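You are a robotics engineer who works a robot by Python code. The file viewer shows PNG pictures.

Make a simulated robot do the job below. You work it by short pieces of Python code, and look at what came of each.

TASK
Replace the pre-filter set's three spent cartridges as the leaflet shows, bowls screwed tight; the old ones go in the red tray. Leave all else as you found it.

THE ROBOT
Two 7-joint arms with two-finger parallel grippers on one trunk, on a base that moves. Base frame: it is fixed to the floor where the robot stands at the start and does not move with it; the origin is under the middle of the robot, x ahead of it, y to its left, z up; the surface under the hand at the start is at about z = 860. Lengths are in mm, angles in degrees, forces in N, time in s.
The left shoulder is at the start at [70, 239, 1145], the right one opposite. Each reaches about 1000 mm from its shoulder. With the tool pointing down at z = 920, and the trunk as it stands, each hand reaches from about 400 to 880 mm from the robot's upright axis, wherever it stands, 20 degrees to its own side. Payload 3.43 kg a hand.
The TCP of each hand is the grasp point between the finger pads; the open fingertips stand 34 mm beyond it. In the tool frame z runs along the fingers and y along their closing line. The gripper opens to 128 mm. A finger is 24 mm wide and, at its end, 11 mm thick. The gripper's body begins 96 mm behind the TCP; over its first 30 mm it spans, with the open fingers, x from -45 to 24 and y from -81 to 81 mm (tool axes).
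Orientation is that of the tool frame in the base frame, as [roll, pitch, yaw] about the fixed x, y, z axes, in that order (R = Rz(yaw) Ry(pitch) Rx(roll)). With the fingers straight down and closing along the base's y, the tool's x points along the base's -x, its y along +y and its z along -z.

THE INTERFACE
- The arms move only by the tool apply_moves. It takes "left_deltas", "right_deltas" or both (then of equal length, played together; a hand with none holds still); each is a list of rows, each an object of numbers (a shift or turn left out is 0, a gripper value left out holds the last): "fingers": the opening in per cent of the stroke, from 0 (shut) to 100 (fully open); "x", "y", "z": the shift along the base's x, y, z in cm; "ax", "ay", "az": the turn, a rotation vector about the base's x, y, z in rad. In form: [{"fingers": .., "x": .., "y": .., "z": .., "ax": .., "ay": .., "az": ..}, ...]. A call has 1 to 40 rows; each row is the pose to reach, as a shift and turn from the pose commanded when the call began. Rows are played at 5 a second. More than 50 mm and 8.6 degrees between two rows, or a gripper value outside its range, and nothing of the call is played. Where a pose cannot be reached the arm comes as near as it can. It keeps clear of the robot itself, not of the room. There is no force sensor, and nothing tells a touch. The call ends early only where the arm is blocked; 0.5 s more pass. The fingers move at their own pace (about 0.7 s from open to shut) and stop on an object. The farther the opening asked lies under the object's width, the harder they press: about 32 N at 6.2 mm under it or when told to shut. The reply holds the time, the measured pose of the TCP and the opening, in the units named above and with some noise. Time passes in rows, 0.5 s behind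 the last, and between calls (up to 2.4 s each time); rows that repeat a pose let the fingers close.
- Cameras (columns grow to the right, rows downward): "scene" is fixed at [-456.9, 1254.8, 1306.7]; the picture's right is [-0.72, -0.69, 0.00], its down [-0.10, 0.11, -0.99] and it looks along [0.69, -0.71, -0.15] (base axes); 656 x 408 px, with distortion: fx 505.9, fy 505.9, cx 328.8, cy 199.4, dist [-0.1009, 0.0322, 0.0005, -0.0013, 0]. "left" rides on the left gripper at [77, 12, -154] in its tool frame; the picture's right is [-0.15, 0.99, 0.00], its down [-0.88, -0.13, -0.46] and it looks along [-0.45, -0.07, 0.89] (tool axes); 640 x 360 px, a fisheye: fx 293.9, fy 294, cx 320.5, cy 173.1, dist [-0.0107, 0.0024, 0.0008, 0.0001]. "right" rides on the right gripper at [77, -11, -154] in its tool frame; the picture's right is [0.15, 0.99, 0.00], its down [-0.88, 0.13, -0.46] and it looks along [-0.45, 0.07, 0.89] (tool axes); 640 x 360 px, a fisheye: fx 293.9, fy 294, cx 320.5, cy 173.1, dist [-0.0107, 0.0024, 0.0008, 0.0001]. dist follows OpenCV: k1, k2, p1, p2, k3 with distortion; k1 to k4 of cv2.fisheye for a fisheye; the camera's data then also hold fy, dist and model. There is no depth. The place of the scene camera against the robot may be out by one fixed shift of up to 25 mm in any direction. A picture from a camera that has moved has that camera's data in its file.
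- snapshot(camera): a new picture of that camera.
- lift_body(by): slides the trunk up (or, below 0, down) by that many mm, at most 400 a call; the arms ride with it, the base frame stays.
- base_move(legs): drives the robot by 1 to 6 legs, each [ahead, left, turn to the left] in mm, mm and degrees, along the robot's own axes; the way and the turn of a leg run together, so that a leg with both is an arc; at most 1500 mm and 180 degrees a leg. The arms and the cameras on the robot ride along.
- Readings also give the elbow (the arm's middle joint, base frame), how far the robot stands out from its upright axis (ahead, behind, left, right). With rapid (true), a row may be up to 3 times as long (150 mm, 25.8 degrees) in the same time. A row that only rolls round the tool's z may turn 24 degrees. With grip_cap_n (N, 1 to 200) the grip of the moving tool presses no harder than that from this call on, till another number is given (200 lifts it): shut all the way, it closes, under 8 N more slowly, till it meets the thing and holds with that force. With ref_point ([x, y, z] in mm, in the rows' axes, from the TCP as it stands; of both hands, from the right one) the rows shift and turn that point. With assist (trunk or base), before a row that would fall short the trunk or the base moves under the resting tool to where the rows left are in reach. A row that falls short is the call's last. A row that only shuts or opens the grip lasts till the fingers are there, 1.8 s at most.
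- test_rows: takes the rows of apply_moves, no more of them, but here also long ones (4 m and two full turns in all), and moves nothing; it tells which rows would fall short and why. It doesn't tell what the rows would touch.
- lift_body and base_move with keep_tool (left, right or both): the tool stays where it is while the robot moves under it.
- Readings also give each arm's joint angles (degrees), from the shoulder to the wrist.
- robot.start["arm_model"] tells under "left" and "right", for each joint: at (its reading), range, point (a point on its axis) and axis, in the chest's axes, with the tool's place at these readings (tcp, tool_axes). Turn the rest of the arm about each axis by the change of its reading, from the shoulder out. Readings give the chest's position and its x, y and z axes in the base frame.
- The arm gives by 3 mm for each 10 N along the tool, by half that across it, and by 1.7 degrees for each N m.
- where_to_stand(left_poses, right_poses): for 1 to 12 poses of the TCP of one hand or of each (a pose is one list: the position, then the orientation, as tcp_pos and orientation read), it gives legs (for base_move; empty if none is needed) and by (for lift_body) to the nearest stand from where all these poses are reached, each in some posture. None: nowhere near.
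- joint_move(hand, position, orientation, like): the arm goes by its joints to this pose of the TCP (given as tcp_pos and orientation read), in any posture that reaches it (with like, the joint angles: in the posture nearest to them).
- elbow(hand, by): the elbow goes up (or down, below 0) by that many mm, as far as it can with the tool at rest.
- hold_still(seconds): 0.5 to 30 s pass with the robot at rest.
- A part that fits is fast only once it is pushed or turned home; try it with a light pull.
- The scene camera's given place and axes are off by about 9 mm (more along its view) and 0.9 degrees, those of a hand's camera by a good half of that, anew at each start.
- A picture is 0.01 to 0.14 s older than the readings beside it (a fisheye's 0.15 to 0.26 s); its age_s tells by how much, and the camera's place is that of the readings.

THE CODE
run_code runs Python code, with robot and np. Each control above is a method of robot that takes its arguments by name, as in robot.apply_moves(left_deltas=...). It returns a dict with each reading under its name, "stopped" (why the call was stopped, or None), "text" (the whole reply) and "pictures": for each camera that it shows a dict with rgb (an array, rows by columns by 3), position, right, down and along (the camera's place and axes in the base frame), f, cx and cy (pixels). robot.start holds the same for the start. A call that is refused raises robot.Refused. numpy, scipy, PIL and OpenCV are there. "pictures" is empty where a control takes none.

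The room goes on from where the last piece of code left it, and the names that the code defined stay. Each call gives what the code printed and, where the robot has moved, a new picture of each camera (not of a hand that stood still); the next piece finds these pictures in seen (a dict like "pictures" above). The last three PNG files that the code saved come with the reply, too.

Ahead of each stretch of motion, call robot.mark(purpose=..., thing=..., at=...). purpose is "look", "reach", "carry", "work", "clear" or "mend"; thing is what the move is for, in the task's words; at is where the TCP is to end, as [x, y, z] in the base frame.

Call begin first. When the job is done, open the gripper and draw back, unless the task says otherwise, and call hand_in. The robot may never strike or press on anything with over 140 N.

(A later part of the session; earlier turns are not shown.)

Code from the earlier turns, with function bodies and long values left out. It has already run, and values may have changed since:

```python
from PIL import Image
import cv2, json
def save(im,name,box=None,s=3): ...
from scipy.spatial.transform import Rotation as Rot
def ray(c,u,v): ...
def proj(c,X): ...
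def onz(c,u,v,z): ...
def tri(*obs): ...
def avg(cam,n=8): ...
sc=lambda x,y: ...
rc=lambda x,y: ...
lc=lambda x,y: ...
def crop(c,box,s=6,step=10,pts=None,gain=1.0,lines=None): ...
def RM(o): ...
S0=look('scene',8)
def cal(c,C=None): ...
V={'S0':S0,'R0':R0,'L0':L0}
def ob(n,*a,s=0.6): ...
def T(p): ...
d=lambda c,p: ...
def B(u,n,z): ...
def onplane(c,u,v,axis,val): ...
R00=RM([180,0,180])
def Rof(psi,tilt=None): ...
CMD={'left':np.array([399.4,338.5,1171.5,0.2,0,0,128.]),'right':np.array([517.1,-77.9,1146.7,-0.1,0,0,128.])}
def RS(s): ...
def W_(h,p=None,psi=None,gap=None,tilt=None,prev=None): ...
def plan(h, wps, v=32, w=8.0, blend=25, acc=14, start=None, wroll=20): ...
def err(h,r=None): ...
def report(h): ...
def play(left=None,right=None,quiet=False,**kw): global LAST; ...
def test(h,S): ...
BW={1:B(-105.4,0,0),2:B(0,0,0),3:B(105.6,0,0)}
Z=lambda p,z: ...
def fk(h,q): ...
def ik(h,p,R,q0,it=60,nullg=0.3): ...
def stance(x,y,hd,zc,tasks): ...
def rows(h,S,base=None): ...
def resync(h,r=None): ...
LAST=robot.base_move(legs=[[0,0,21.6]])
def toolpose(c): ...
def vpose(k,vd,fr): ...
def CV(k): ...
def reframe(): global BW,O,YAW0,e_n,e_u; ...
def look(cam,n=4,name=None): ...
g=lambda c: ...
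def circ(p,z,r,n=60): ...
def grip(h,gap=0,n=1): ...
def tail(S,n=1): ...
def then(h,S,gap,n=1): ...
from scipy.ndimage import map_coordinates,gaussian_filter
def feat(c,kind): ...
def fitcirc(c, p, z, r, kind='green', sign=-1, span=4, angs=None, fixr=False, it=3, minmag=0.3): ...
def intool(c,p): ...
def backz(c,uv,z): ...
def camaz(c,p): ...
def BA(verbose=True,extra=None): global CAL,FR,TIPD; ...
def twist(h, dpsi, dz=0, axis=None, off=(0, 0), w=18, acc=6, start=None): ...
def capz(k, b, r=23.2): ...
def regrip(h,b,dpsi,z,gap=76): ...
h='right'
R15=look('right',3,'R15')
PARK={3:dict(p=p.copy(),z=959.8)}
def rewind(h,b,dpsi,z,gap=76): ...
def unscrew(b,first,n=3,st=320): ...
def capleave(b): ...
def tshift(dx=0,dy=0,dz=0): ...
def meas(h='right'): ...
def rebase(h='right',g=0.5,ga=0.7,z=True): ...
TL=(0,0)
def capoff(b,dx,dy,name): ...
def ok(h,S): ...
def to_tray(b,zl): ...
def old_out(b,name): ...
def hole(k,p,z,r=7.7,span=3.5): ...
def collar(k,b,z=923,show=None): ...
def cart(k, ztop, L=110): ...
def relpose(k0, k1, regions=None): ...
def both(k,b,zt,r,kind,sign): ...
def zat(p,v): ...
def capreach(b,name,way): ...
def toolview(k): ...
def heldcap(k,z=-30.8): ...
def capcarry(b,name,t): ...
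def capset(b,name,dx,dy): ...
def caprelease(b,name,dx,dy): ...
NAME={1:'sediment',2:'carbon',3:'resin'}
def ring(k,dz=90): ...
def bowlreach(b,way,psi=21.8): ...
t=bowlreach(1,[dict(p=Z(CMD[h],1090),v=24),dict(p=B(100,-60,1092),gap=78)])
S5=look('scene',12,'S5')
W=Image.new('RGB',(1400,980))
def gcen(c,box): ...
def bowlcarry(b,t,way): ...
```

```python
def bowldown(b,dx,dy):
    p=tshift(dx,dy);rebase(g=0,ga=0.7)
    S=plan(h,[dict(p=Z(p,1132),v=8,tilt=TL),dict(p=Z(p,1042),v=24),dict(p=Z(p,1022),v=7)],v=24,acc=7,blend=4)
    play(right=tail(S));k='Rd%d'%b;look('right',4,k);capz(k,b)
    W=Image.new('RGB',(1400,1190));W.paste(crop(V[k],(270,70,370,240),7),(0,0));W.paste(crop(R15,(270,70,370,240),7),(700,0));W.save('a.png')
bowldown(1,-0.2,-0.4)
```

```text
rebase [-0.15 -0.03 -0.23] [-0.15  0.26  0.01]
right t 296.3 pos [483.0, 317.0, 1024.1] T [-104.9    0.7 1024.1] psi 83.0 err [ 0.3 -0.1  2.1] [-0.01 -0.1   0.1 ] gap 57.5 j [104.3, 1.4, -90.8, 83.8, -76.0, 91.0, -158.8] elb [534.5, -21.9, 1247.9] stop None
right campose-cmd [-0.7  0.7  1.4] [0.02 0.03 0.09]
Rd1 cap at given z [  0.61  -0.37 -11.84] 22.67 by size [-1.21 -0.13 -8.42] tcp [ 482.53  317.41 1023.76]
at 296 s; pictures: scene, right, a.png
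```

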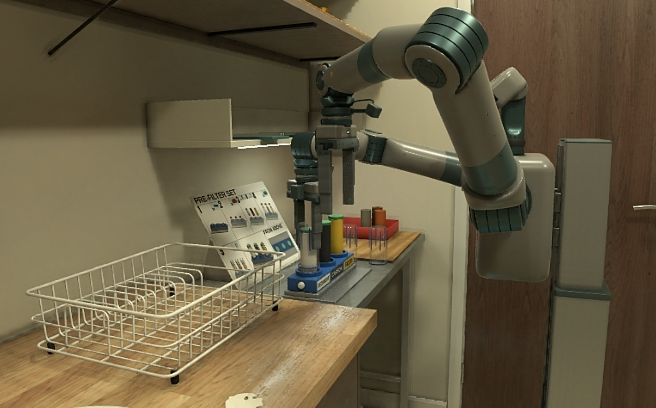

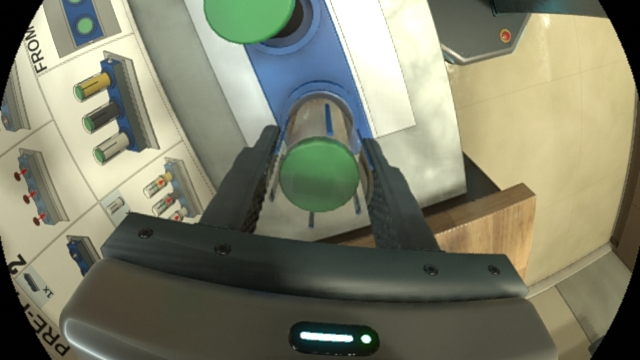

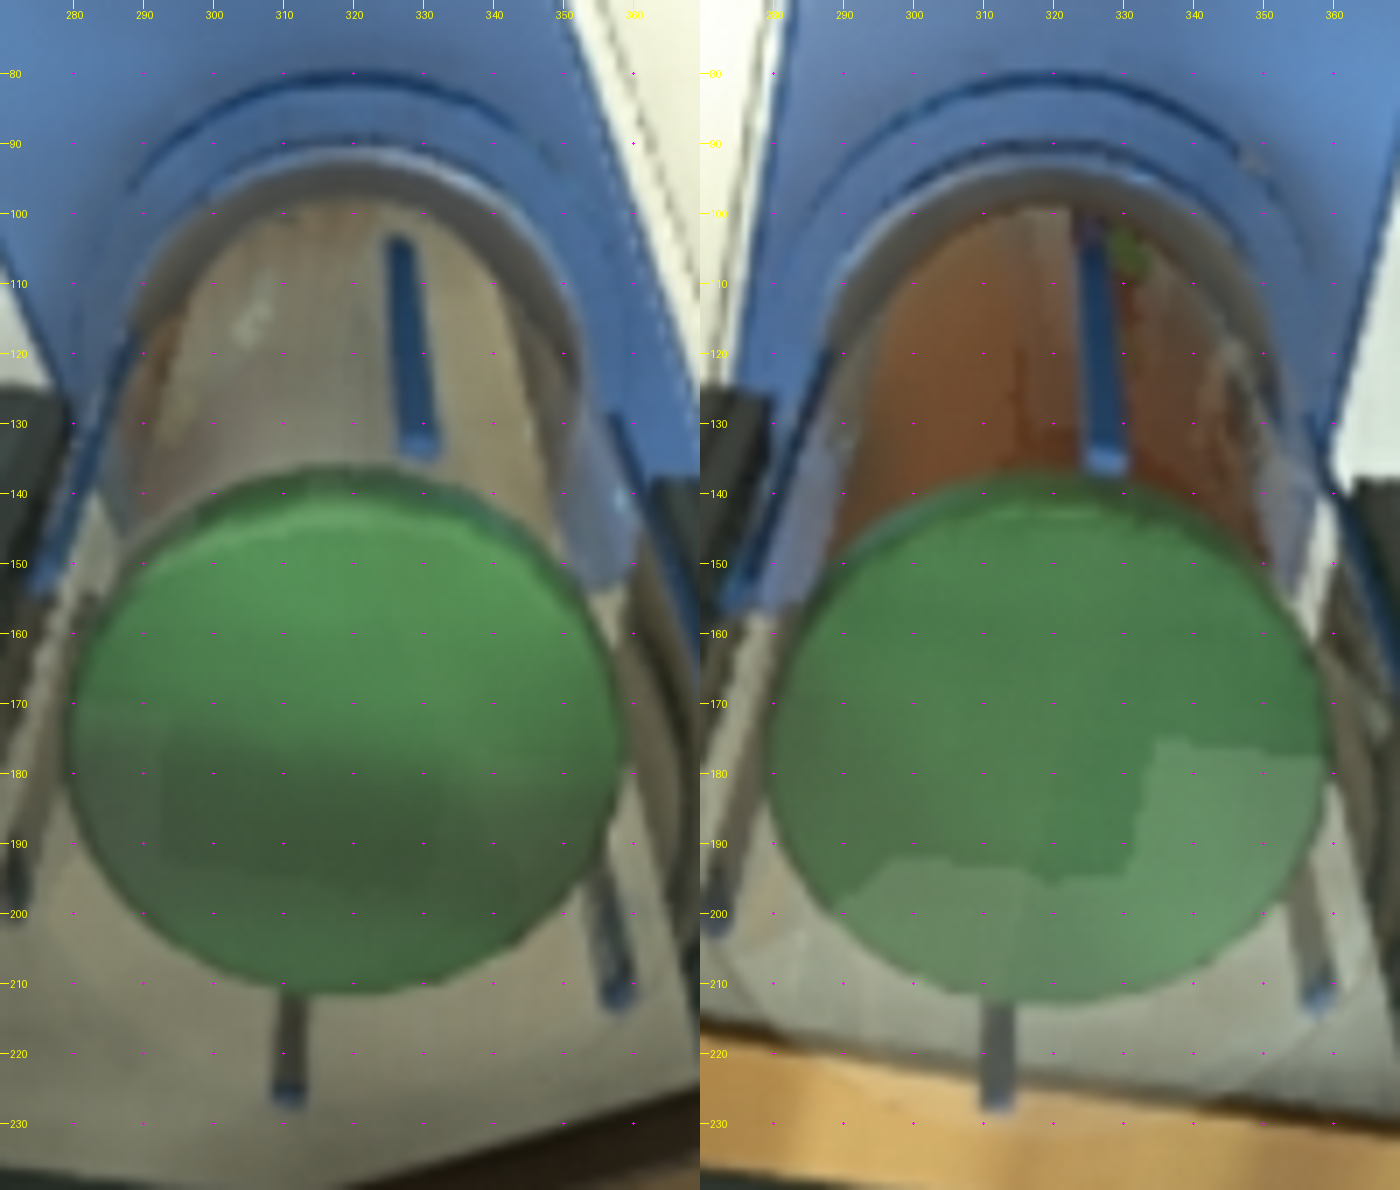

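```python
robot.mark(purpose='work',thing='bowl of the sediment stage',at=Z(BW[1],1015).tolist())
def side(k0,k1):
    W=Image.new('RGB',(1200,1020));W.paste(crop(V[k0],(270,70,370,240),6),(0,0));W.paste(crop(V[k1],(270,70,370,240),6),(600,0));W.save('a.png')
play(right=twist(h,-320,-3.2,w=20,acc=5));look('right',3,'T1');capz('T1',1);side('Rd1','T1')
```

```text
right t 300.8 pos [482.5, 317.5, 1021.6] T [-105.5    0.4 1021.6] psi -237.0 err [-0.2  0.4  2.8] [0.08 0.05 0.  ] gap 57.6 j [129.7, -7.9, -128.4, 84.0, -38.7, 61.2, 142.4] elb [432.8, 9.7, 1396.3] stop None
right campose-cmd [-1.3  0.   2.2] [ 0.05 -0.03 -0.  ]
T1 cap at given z [  0.62  -0.43 -14.29] 22.98 by size [ -0.11  -0.33 -12.93] tcp [ 481.95  317.31 1021.31]
at 301 s; pictures: scene, right, a.png
```

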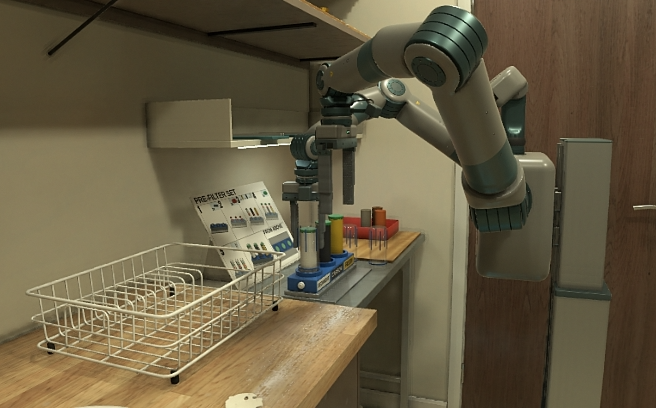

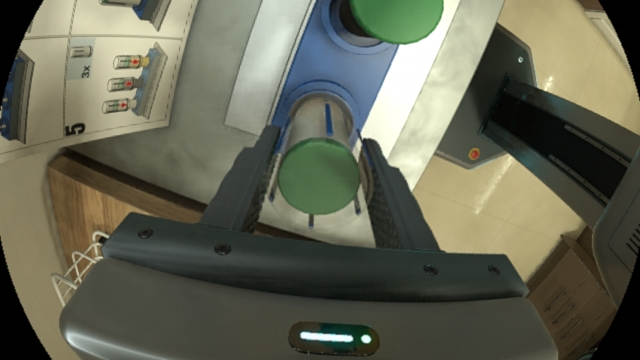

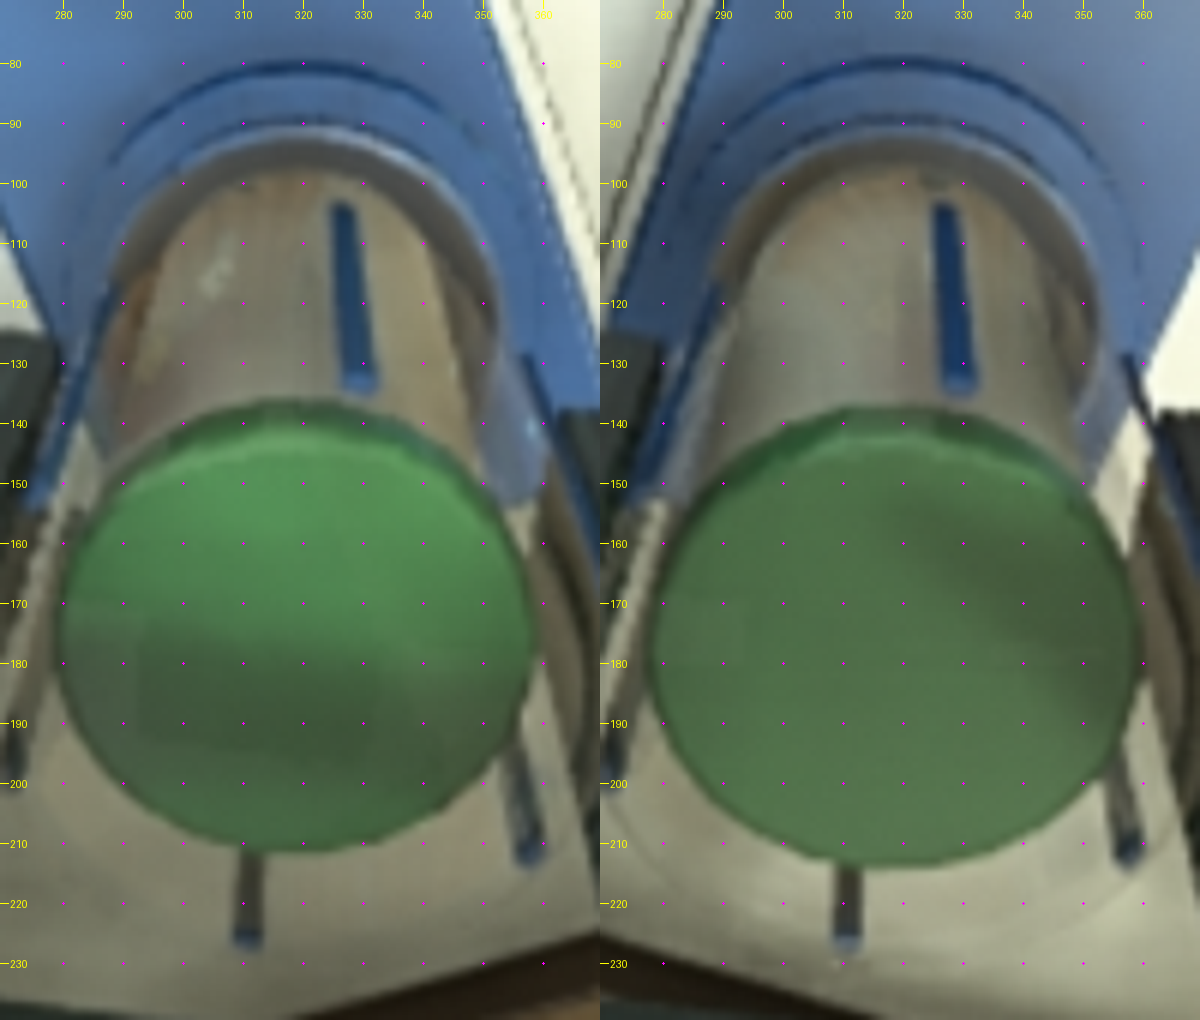

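```python
def screw(b,n,z,st=320):
    for i in range(n):
        play(right=rewind(h,b,st,z),quiet=True);g=LAST['right_finger_gap'];assert 54<g<60,g
        play(right=twist(h,-st,-st/120-.3,w=21,acc=6));z-=st/120
        if abs(err(h)[1][2])>1.2: print('resistance');break
    return z
z=screw(1,2,1021);look('right',3,'T3');capz('T3',1);side('T1','T3')
```

```text
right t 310.4 pos [483.3, 315.6, 1018.2] T [-103.5    0.4 1018.2] psi -237.0 err [ 1.  -1.3  0.2] [ 0.37  0.36 -0.1 ] gap 57.1 j [128.9, -7.2, -127.6, 84.4, -39.9, 61.3, 143.1] elb [443.8, 3.0, 1396.3] stop None
right t 319.8 pos [483.3, 316.1, 1018.1] T [-103.9    0.6 1018.1] psi -237.0 err [ 1.  -0.8  2.7] [0.31 0.44 0.1 ] gap 56.0 j [127.8, -6.5, -126.1, 84.4, -42.0, 62.1, 144.5] elb [444.7, 0.5, 1388.1] stop None
right campose-cmd [ 2.8 -0.4  0.7] [ 0.18  0.29 -0.04]
T3 cap at given z [ -1.28  -0.31 -18.52] 23.04 by size [ -1.84  -0.24 -17.54] tcp [ 484.21  316.3  1017.07]
at 320 s; pictures: scene, right, a.png
```

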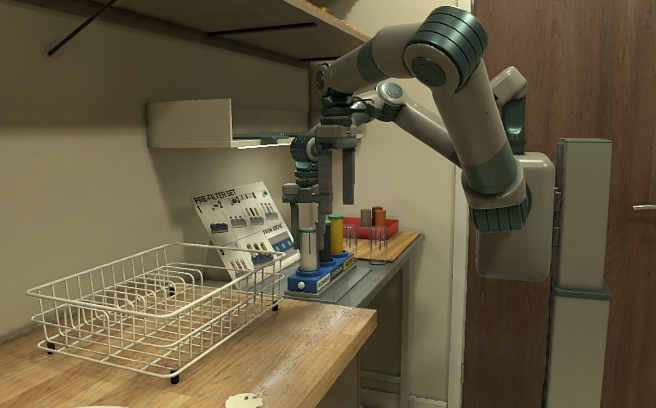

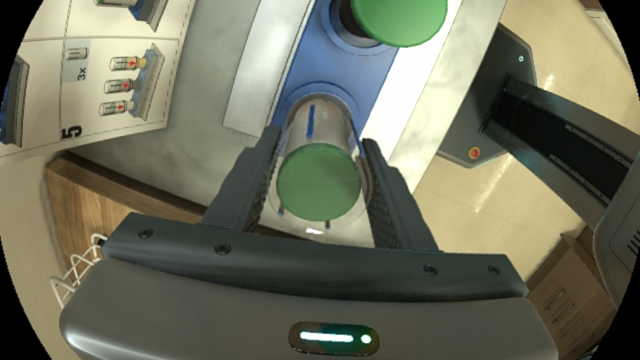

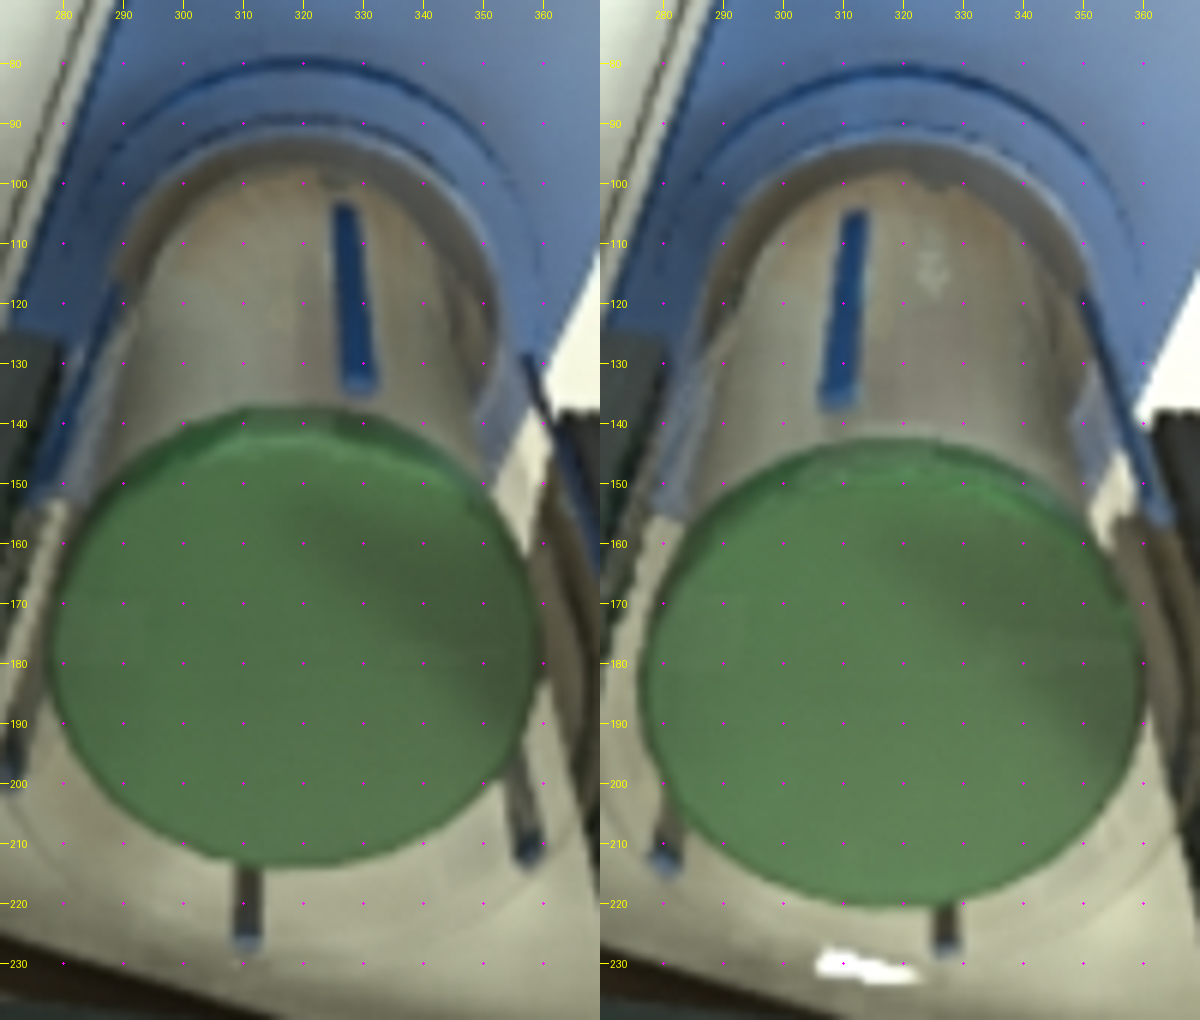

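```python
rebase(g=0,ga=0.6);CMD[h][4:6]*=1
def rewind(h,b,dpsi,z,gap=76):
    s=W_(h,Z(BW[b],z),gap=gap,tilt=TL)
    return then(h,np.concatenate([[s],twist(h,dpsi,0,w=23.5,acc=7.5,start=s)]),0)
play(right=rewind(h,1,320,1016));look('right',3,'T4')
def tq():
    t,R=meas();return np.degrees(Rot.from_matrix(R@RS(CMD[h]).T).as_rotvec())[2]
print('zero',tq())
play(right=twist(h,-100,-.9,w=18,acc=5));print(100,tq());tot=100
while tq()<1.0 and tot<200:
    play(right=twist(h,-12,-.1,w=6,acc=8),quiet=True);tot+=12;print(tot,round(tq(),2),LAST['right_finger_gap'],err(h)[0])
look('right',3,'T5');capz('T5',1);side('T4','T5')
```

```text
rebase [ 1.89 -0.64  1.7 ] [0.24 0.36 0.03]
right t 324.6 pos [482.9, 316.2, 1017.8] T [-104.2    0.3 1017.8] psi 83.0 err [ 0.6 -0.7  1.8] [-0.09  0.11  0.3 ] gap 57.5 j [101.4, 1.5, -88.1, 84.3, -79.1, 93.2, -158.1] elb [537.1, -20.0, 1229.6] stop None
right campose-cmd [-0.8  0.6 -0.5] [-0.03 -0.03  0.21]
zero 0.25436837791020683
right t 327.1 pos [482.0, 317.2, 1016.7] T [-105.4   -0.2 1016.7] psi -17.0 err [-0.3  0.3  1.6] [0.03 0.1  0.  ] gap 57.5 j [106.7, 1.3, -95.6, 84.2, -72.9, 86.5, -59.6] elb [529.3, -24.9, 1263.3] stop None
100 -0.023381010488146222
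112 0.54 57.5 [-0.32  0.36  1.6 ]
124 1.76 57.5 [ 0.98 -0.14  0.5 ]
right campose-cmd [-0.5  0.9 -0.4] [0.21 0.07 1.72]
T5 cap at given z [  0.58   0.56 -20.66] 23.09 by size [  0.22   0.61 -20.02] tcp [ 482.58  317.31 1014.93]
at 329 s; pictures: scene, right, a.png
```

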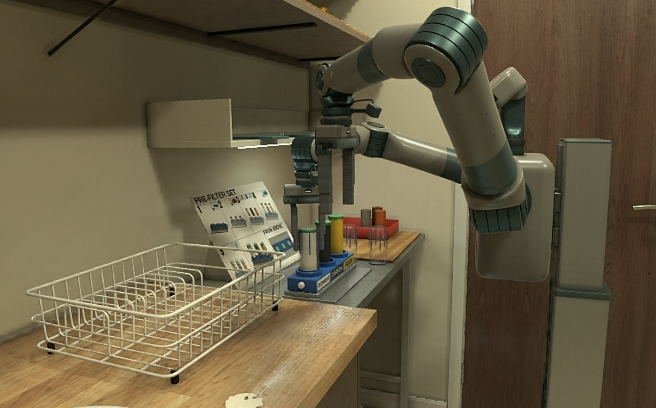

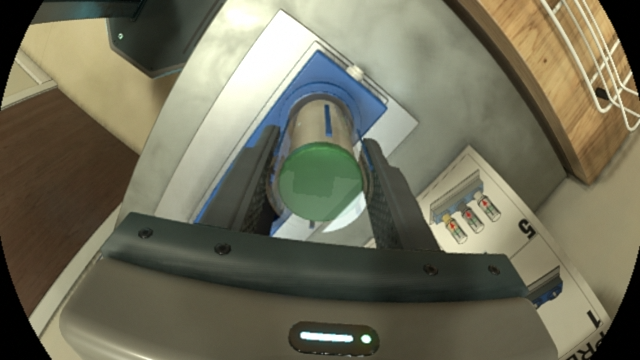

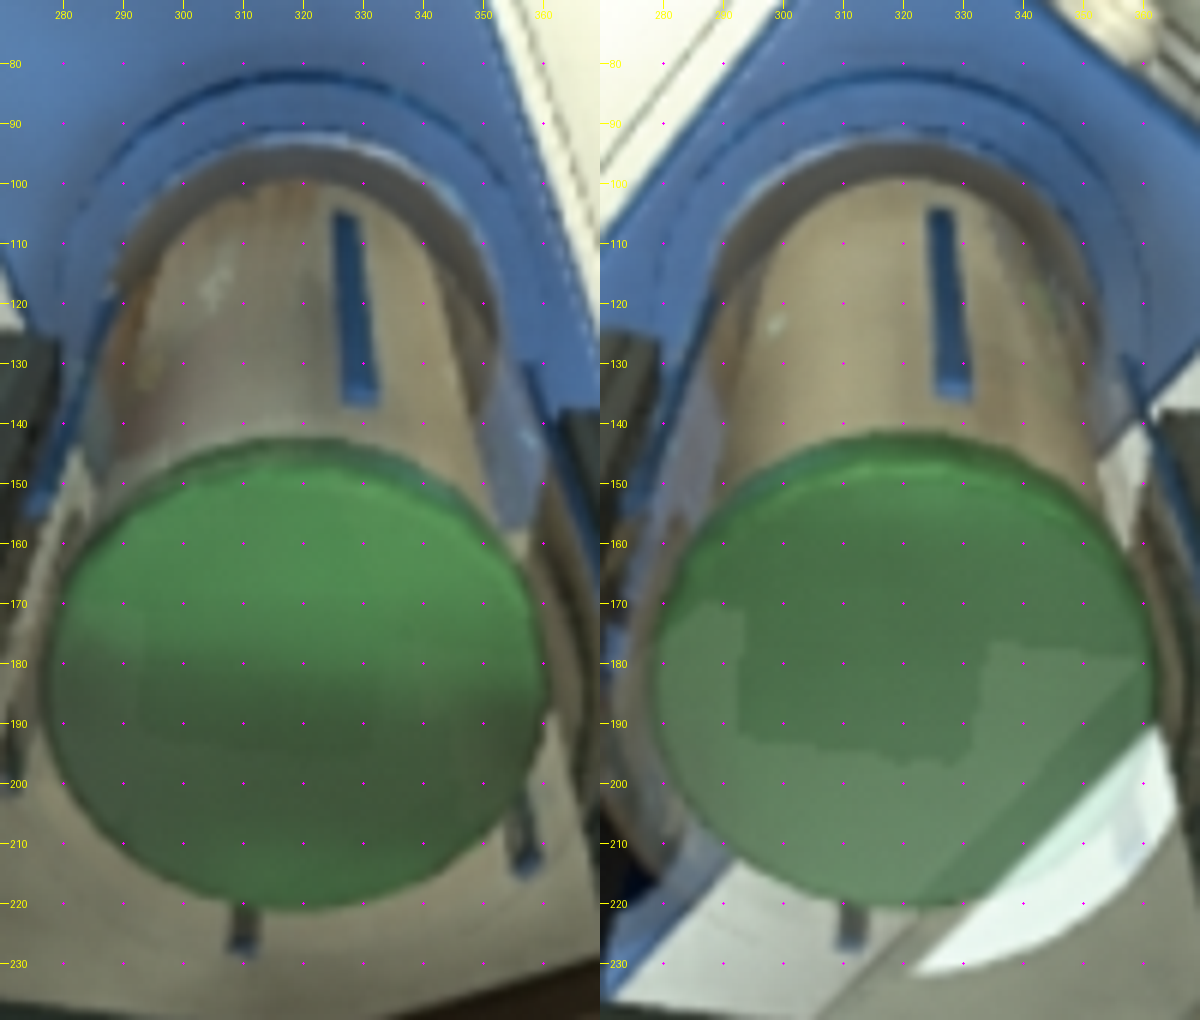

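```python
def ribang(k):
    # angle of the near rib round the bowl, in the tool frame
    c=toolview(k);A=np.radians(np.arange(-32,32,.1));F=gaussian_filter(feat(c,'blue'),.5);f=0
    for z in np.arange(-25,6,3):
        uv=proj(c,np.stack([-30*np.cos(A),30*np.sin(A),np.full(len(A),z)],1));f=f+map_coordinates(F,[uv[:,1],uv[:,0]],order=1)
    f=f-np.median(f);w=np.clip(f-.4*f.max(),0,None);return round(float(np.degrees((w*A).sum()/w.sum())),2)
print(ribang('T4'),ribang('T5'))
play(right=twist(h,-8,0,w=4,acc=8));print(tq());look('right',3,'T6');print(ribang('T6'));side('T5','T6')
S6=look('scene',8);print(cv2.phaseCorrelate(g(S5)[272:304,280:372],g(S6)[272:304,280:372]))
```

```text
1.71 0.81
right t 330.2 pos [483.3, 316.7, 1015.2] T [-104.5    0.8 1015.2] psi -49.0 err [ 1.  -0.2  0.3] [-0.07  0.07  1.1 ] gap 57.2 j [108.9, 1.2, -98.9, 84.4, -70.4, 83.6, -29.7] elb [526.2, -22.1, 1278.1] stop None
1.1103641708328995
right campose-cmd [-0.   0.8 -0.5] [0.15 0.04 1.12]
-7.7
((0.040809973189347204, -0.10502857206976302), 0.994692232615004)
at 330 s; pictures: scene, right, a.png
```

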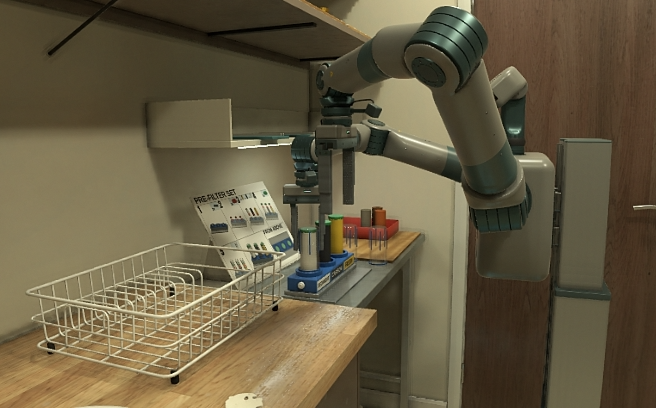

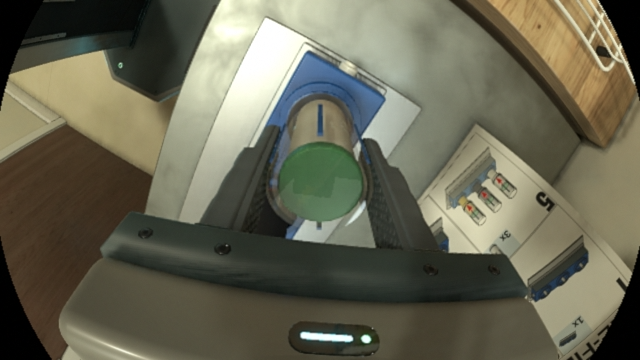

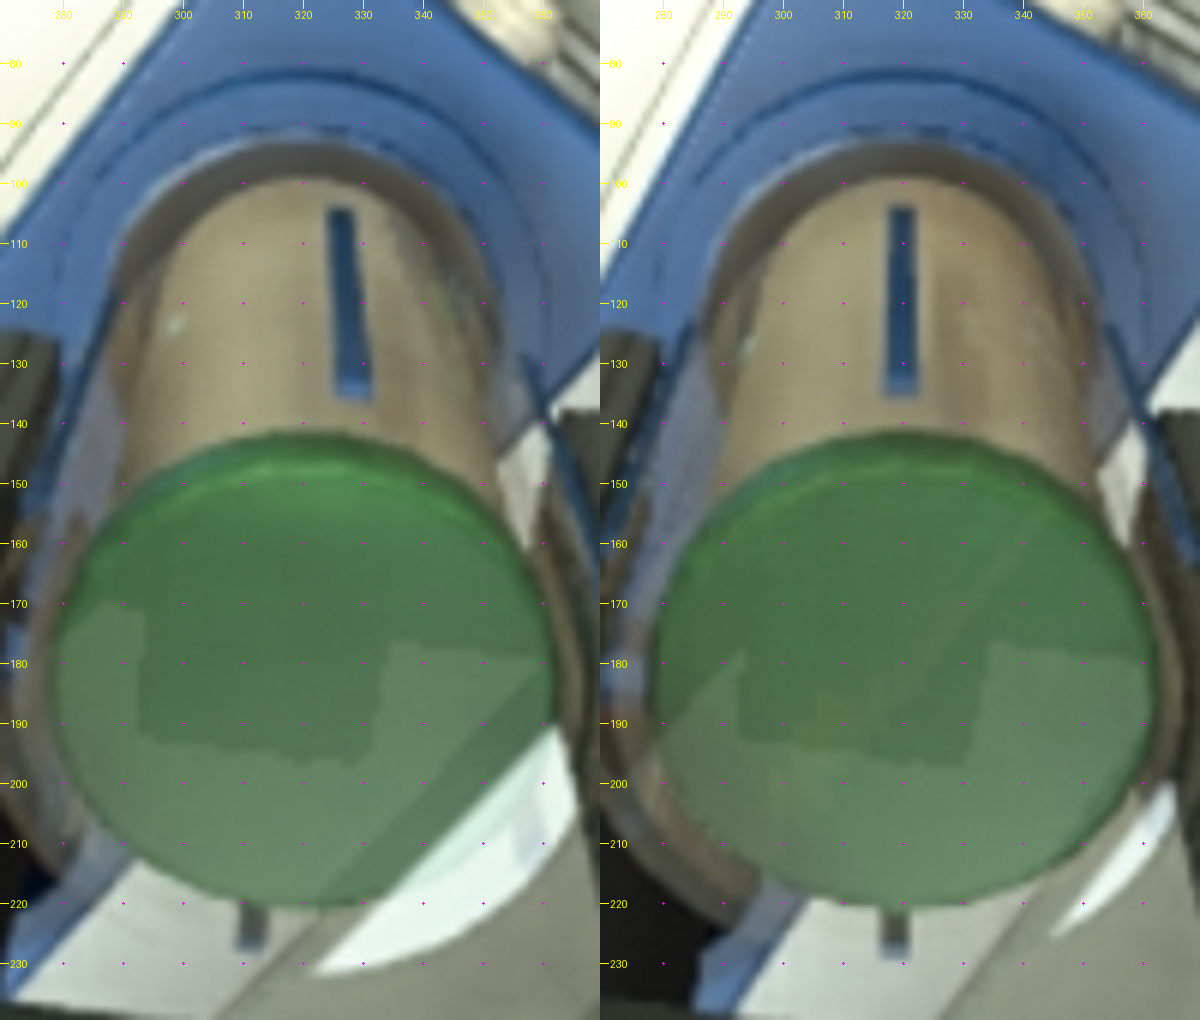

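```python
def bowlleave(b):
    robot.mark(purpose='clear',thing='bowl of the '+NAME[b]+' stage',at=Z(BW[b],1090).tolist())
    play(right=np.array([W_(h,gap=78)]),quiet=True)
bowlleave(1)
t=bowlreach(2,[dict(p=Z(CMD[h],1096),v=28,psi=-40),dict(p=B(120,-100,1094),psi=5)])
```

```text
right t 335.3 pos [504.1, -20.7, 962.2] T [ 216.6 -105.   962.2] psi 21.8 err [-0.8 -0.2  2.3] [-0.22  0.02  0.  ] gap 78.1 j [97.8, 48.1, -89.7, 130.0, -82.3, 91.5, -98.0] elb [547.9, -354.5, 1188.1] stop None
right campose-cmd [-0.4 -0.9  0.5] [-0.17  0.01 -0.01]
Ry2 ring in tool [-0.5   2.11 90.  ] 30.56 0.19
at 335 s; pictures: scene, right, a.png
```

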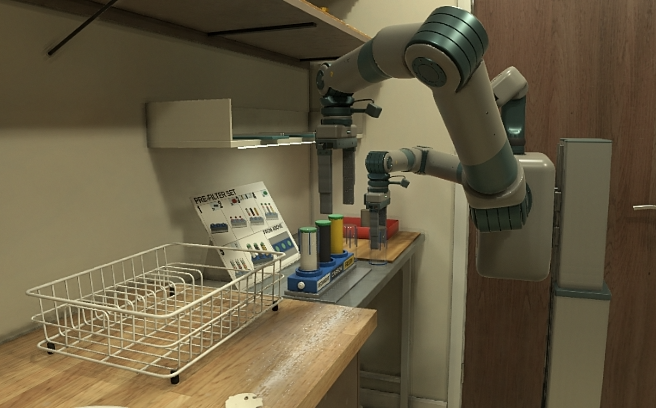

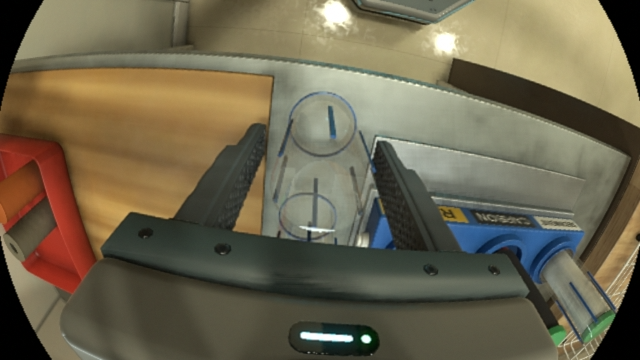

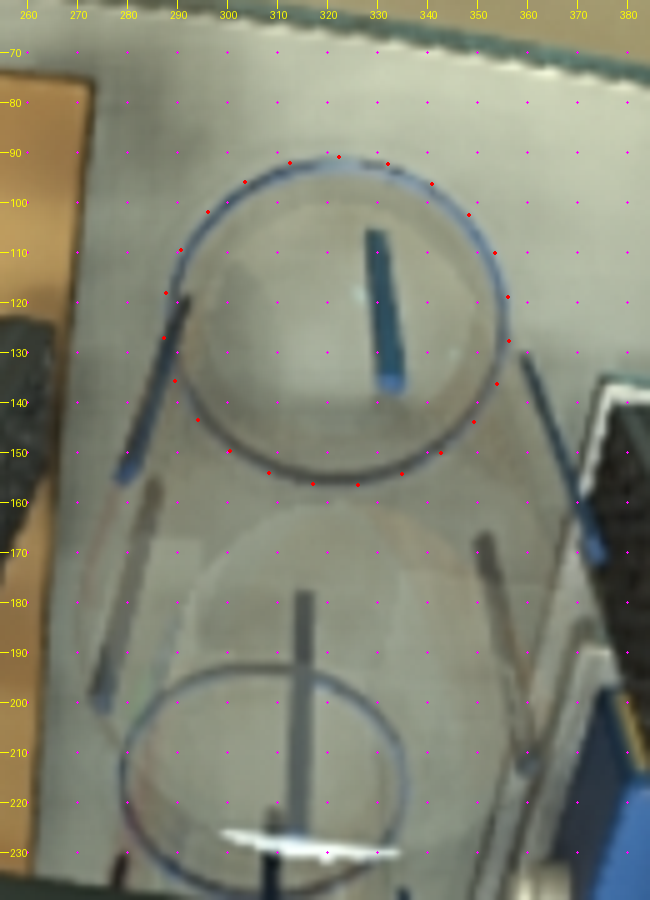

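```python
def bowlcarry(b,t,way,dz=0):
    p=tshift(t[0],t[1]+0.2,dz)
    play(right=np.array([W_(h,p,gap=72),W_(h,p,gap=0)]));assert 54<LAST['right_finger_gap']<60
    robot.mark(purpose='carry',thing='bowl of the '+NAME[b]+' stage',at=Z(BW[b],1026).tolist())
    S=plan(h,way+[dict(p=Z(BW[b],1170),psi=83),dict(p=Z(BW[b],1150),v=14)],v=44,blend=16,acc=12,w=8.3)
    assert ok(h,S);play(right=tail(S));k='Rz%d'%b;look('right',6,k);rg=ring(k)
    c=CV(k);q,r,e,E=fitcirc(c,BW[b],1035.6,23.1,angs=camaz(c,BW[b])+np.arange(50,311,5));cp=intool(c,q);print('cap',T(q),cp,round(r,2))
    crop(V[k],(265,50,375,180),6,gain=1.2,pts=np.concatenate([proj(c,E),proj(toolview(k),circ(R00@rg,-90,30.7,24))])).save('a.png');return rg,cp
rg,cp=bowlcarry(2,t,[dict(p=Z(CMD[h],1135),v=32,psi=45,tilt=TL),dict(p=B(150,-80,1170),psi=58)],dz=-1)
```

```text
right t 336.4 pos [505.1, -19.2, 960.7] T [ 215.6 -103.5  960.7] psi 21.8 err [ 0.6 -1.1  1.8] [-0.22  0.02  0.  ] gap 57.6 j [98.2, 47.7, -90.6, 129.7, -82.5, 90.8, -98.0] elb [551.4, -355.0, 1191.9] stop None
right t 340.4 pos [521.8, 217.4, 1151.1] T [   2.    -0.2 1151.1] psi 83.0 err [ 0.5 -2.   1.1] [-0.11 -0.09  0.1 ] gap 57.6 j [110.7, 13.1, -81.4, 87.5, -70.2, 103.5, -162.9] elb [545.2, -107.2, 1300.1] stop None
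right campose-cmd [ 0.6 -1.7 -0.4] [-0.12 -0.05 -0.05]
Rz2 ring in tool [-1.13 -0.31 90.  ] 29.29 0.2
cap [   0.9   -1.6 1035.6] [ -0.42   1.85 114.76] 23.14
at 340 s; pictures: scene, right, a.png
```

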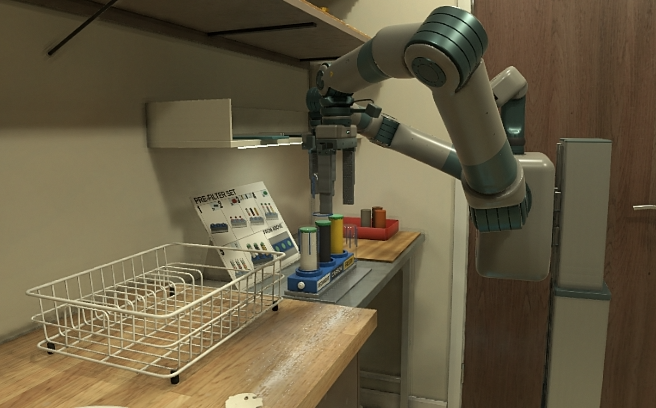

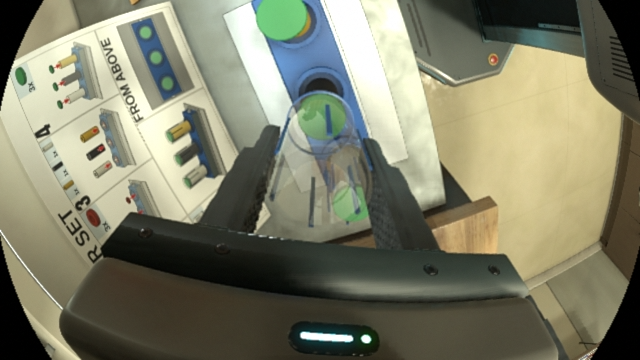

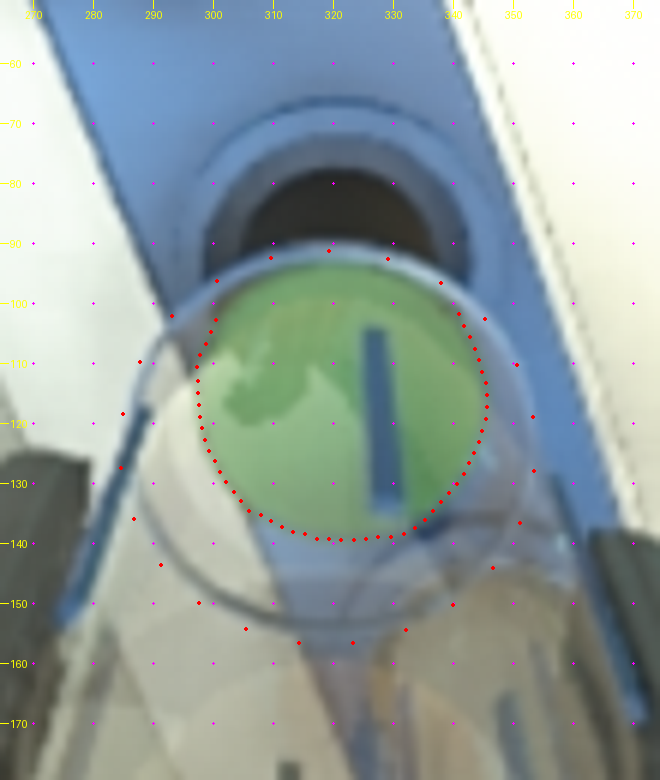

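```python
def bowldown(b,dx,dy):
    p=tshift(dx,dy);rebase(g=0,ga=0.7)
    S=plan(h,[dict(p=Z(p,1146.5),v=4,tilt=TL),dict(p=Z(p,1132),v=8),dict(p=Z(p,1042),v=24),dict(p=Z(p,1021.5),v=7)],v=24,acc=7,blend=3)
    play(right=tail(S));k='Rd%d'%b;look('right',4,k);capz(k,b);side(k,'Rd1')
bowldown(2,-0.4,1.8)
```

```text
rebase [ 0.55 -1.83  0.37] [-0.12 -0.07  0.02]
right t 343.2 pos [520.9, 218.0, 1026.8] T [   1.1   -0.9 1026.8] psi 83.0 err [ 1.4 -2.   5.3] [-0. -0.  0.] gap 57.6 j [101.4, 15.1, -86.7, 96.3, -78.5, 94.8, -159.1] elb [567.6, -118.0, 1230.7] stop None
right campose-cmd [ 1.1 -1.1  4.3] [-0.04  0.09 -0.18]
Rd2 cap at given z [ 0.2   0.53 -9.28] 23.04 by size [-0.34  0.61 -8.25] tcp [ 520.78  218.43 1026.32]
at 343 s; pictures: scene, right, a.png
```

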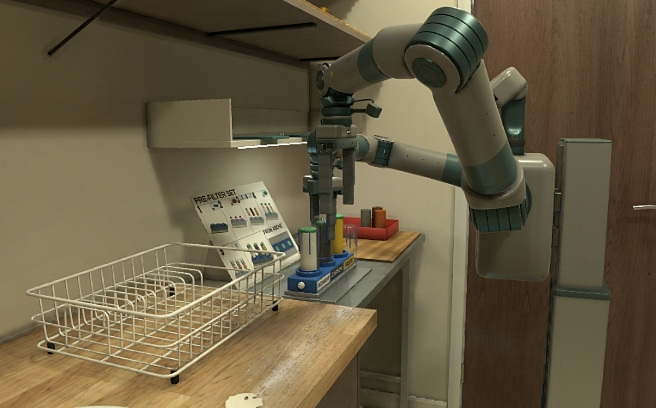

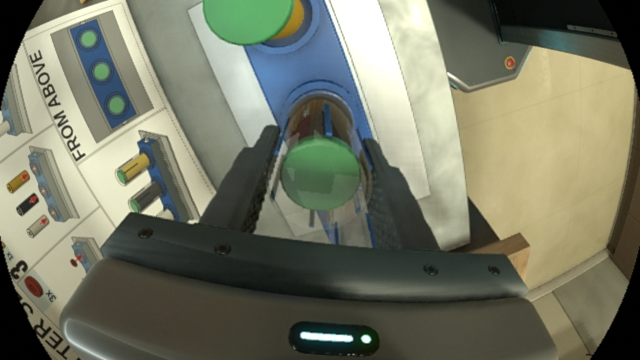

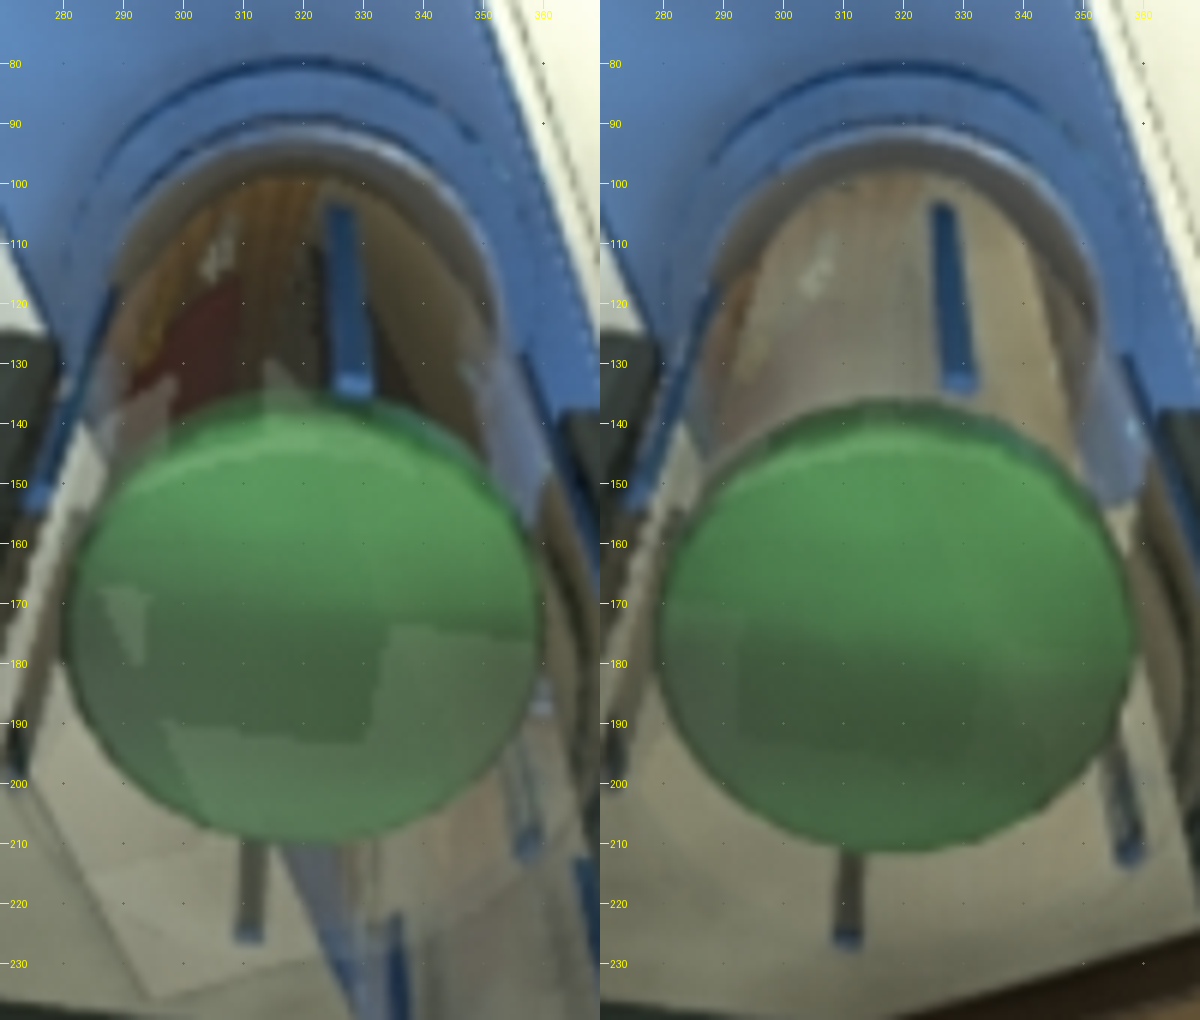

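```python
robot.mark(purpose='work',thing='bowl of the carbon stage',at=Z(BW[2],1015).tolist())
CMD[h][:2]+=[0.9,-1.3]
play(right=twist(h,-320,-2.2,axis=BW[2],w=20,acc=5));look('right',3,'U1');capz('U1',2);side('Rd2','U1')
```

```text
right t 347.7 pos [521.9, 220.0, 1024.8] T [  -0.4    0.8 1024.8] psi -237.0 err [0.6 0.6 5.5] [-0.08 -0.05  0.4 ] gap 57.6 j [126.8, 8.2, -122.9, 96.2, -52.7, 64.7, 147.0] elb [493.2, -95.5, 1385.8] stop None
right campose-cmd [1.  0.2 3.4] [-0.1   0.07  0.24]
U1 cap at given z [ -0.15   0.66 -11.87] 23.04 by size [ -0.68   0.74 -10.87] tcp [ 522.1   219.76 1023.73]
at 348 s; pictures: scene, right, a.png
```

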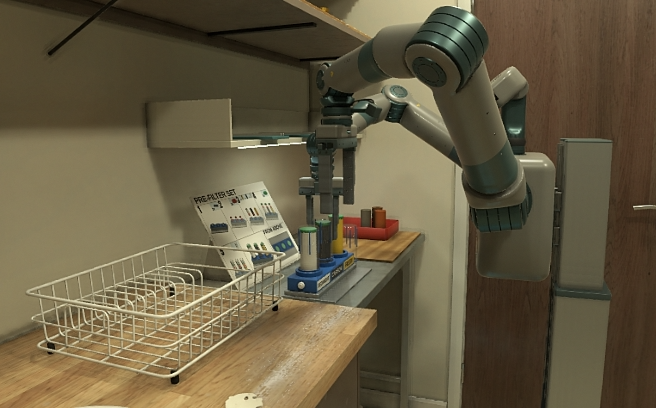

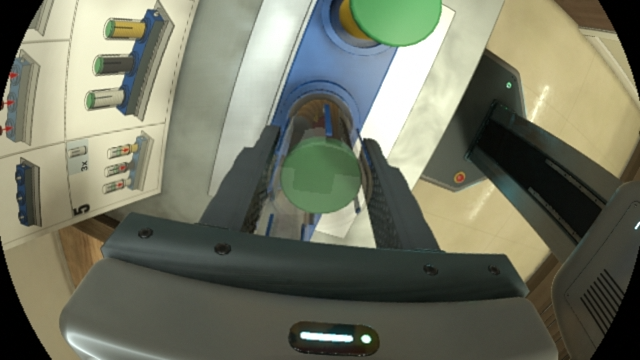

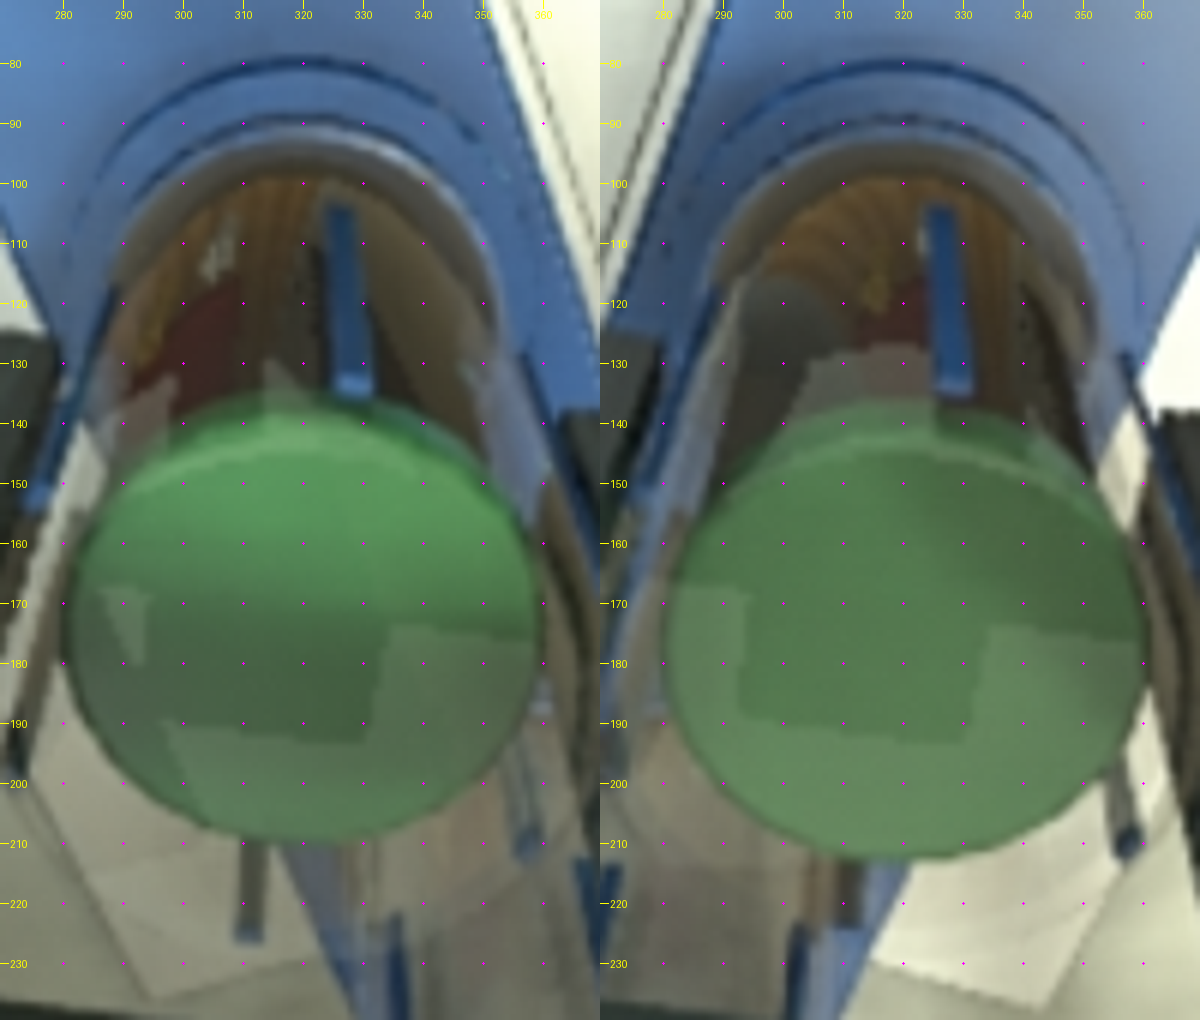

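```python
def finish(b,tag):
    z=screw(b,2,1021)
    play(right=rewind(h,b,320,1016));look('right',3,tag+'4');a0=ribang(tag+'4');print('zero',tq(),a0)
    S=twist(h,-127,-1,w=18,acc=3.5);play(right=S);look('right',3,tag+'5');a1=ribang(tag+'5');print('torque',tq(),'slip',a0-a1);capz(tag+'5',b);side(tag+'4',tag+'5')
finish(2,'U')
```

```text
right t 356.8 pos [522.4, 219.8, 1019.1] T [   0.     1.2 1019.1] psi -237.0 err [1.1 0.4 1.1] [0.22 0.03 0.3 ] gap 56.8 j [125.7, 8.9, -122.0, 96.7, -54.2, 64.9, 148.1] elb [499.3, -100.7, 1380.7] stop None
right t 366.3 pos [521.2, 219.5, 1017.7] T [  -0.2   -0.  1017.7] psi -237.0 err [-0.1  0.1  2.3] [-0.19  0.11  0.1 ] gap 56.5 j [125.3, 8.7, -121.7, 96.6, -54.7, 65.3, 148.7] elb [502.1, -97.3, 1376.0] stop None
right t 371.4 pos [521.6, 219.4, 1017.4] T [   0.1    0.3 1017.4] psi 83.0 err [0.3 0.  1.4] [0.11 0.09 0.1 ] gap 57.7 j [100.2, 15.2, -86.9, 96.8, -79.6, 94.3, -158.9] elb [567.5, -113.7, 1220.4] stop None
right campose-cmd [ 0.  -0.5 -0.3] [0.03 0.15 0.11]
zero 0.10495452093328757 0.67
right t 374.5 pos [520.9, 220.7, 1015.4] T [  -1.4    0.1 1015.4] psi -44.0 err [-0.4  1.3  0.4] [-0.21 -0.08  1.7 ] gap 57.7 j [106.7, 14.9, -95.7, 97.0, -74.4, 86.8, -35.1] elb [560.8, -117.2, 1264.4] stop None
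right campose-cmd [-2.3  1.2  0.4] [ 0.   -0.08  1.62]
torque 1.657692595539155 slip 2.2
U5 cap at given z [ -0.88  -0.56 -20.2 ] 23.23 by size [ -0.76  -0.58 -20.41] tcp [ 519.95  220.61 1015.39]
at 375 s; pictures: scene, right, a.png
```

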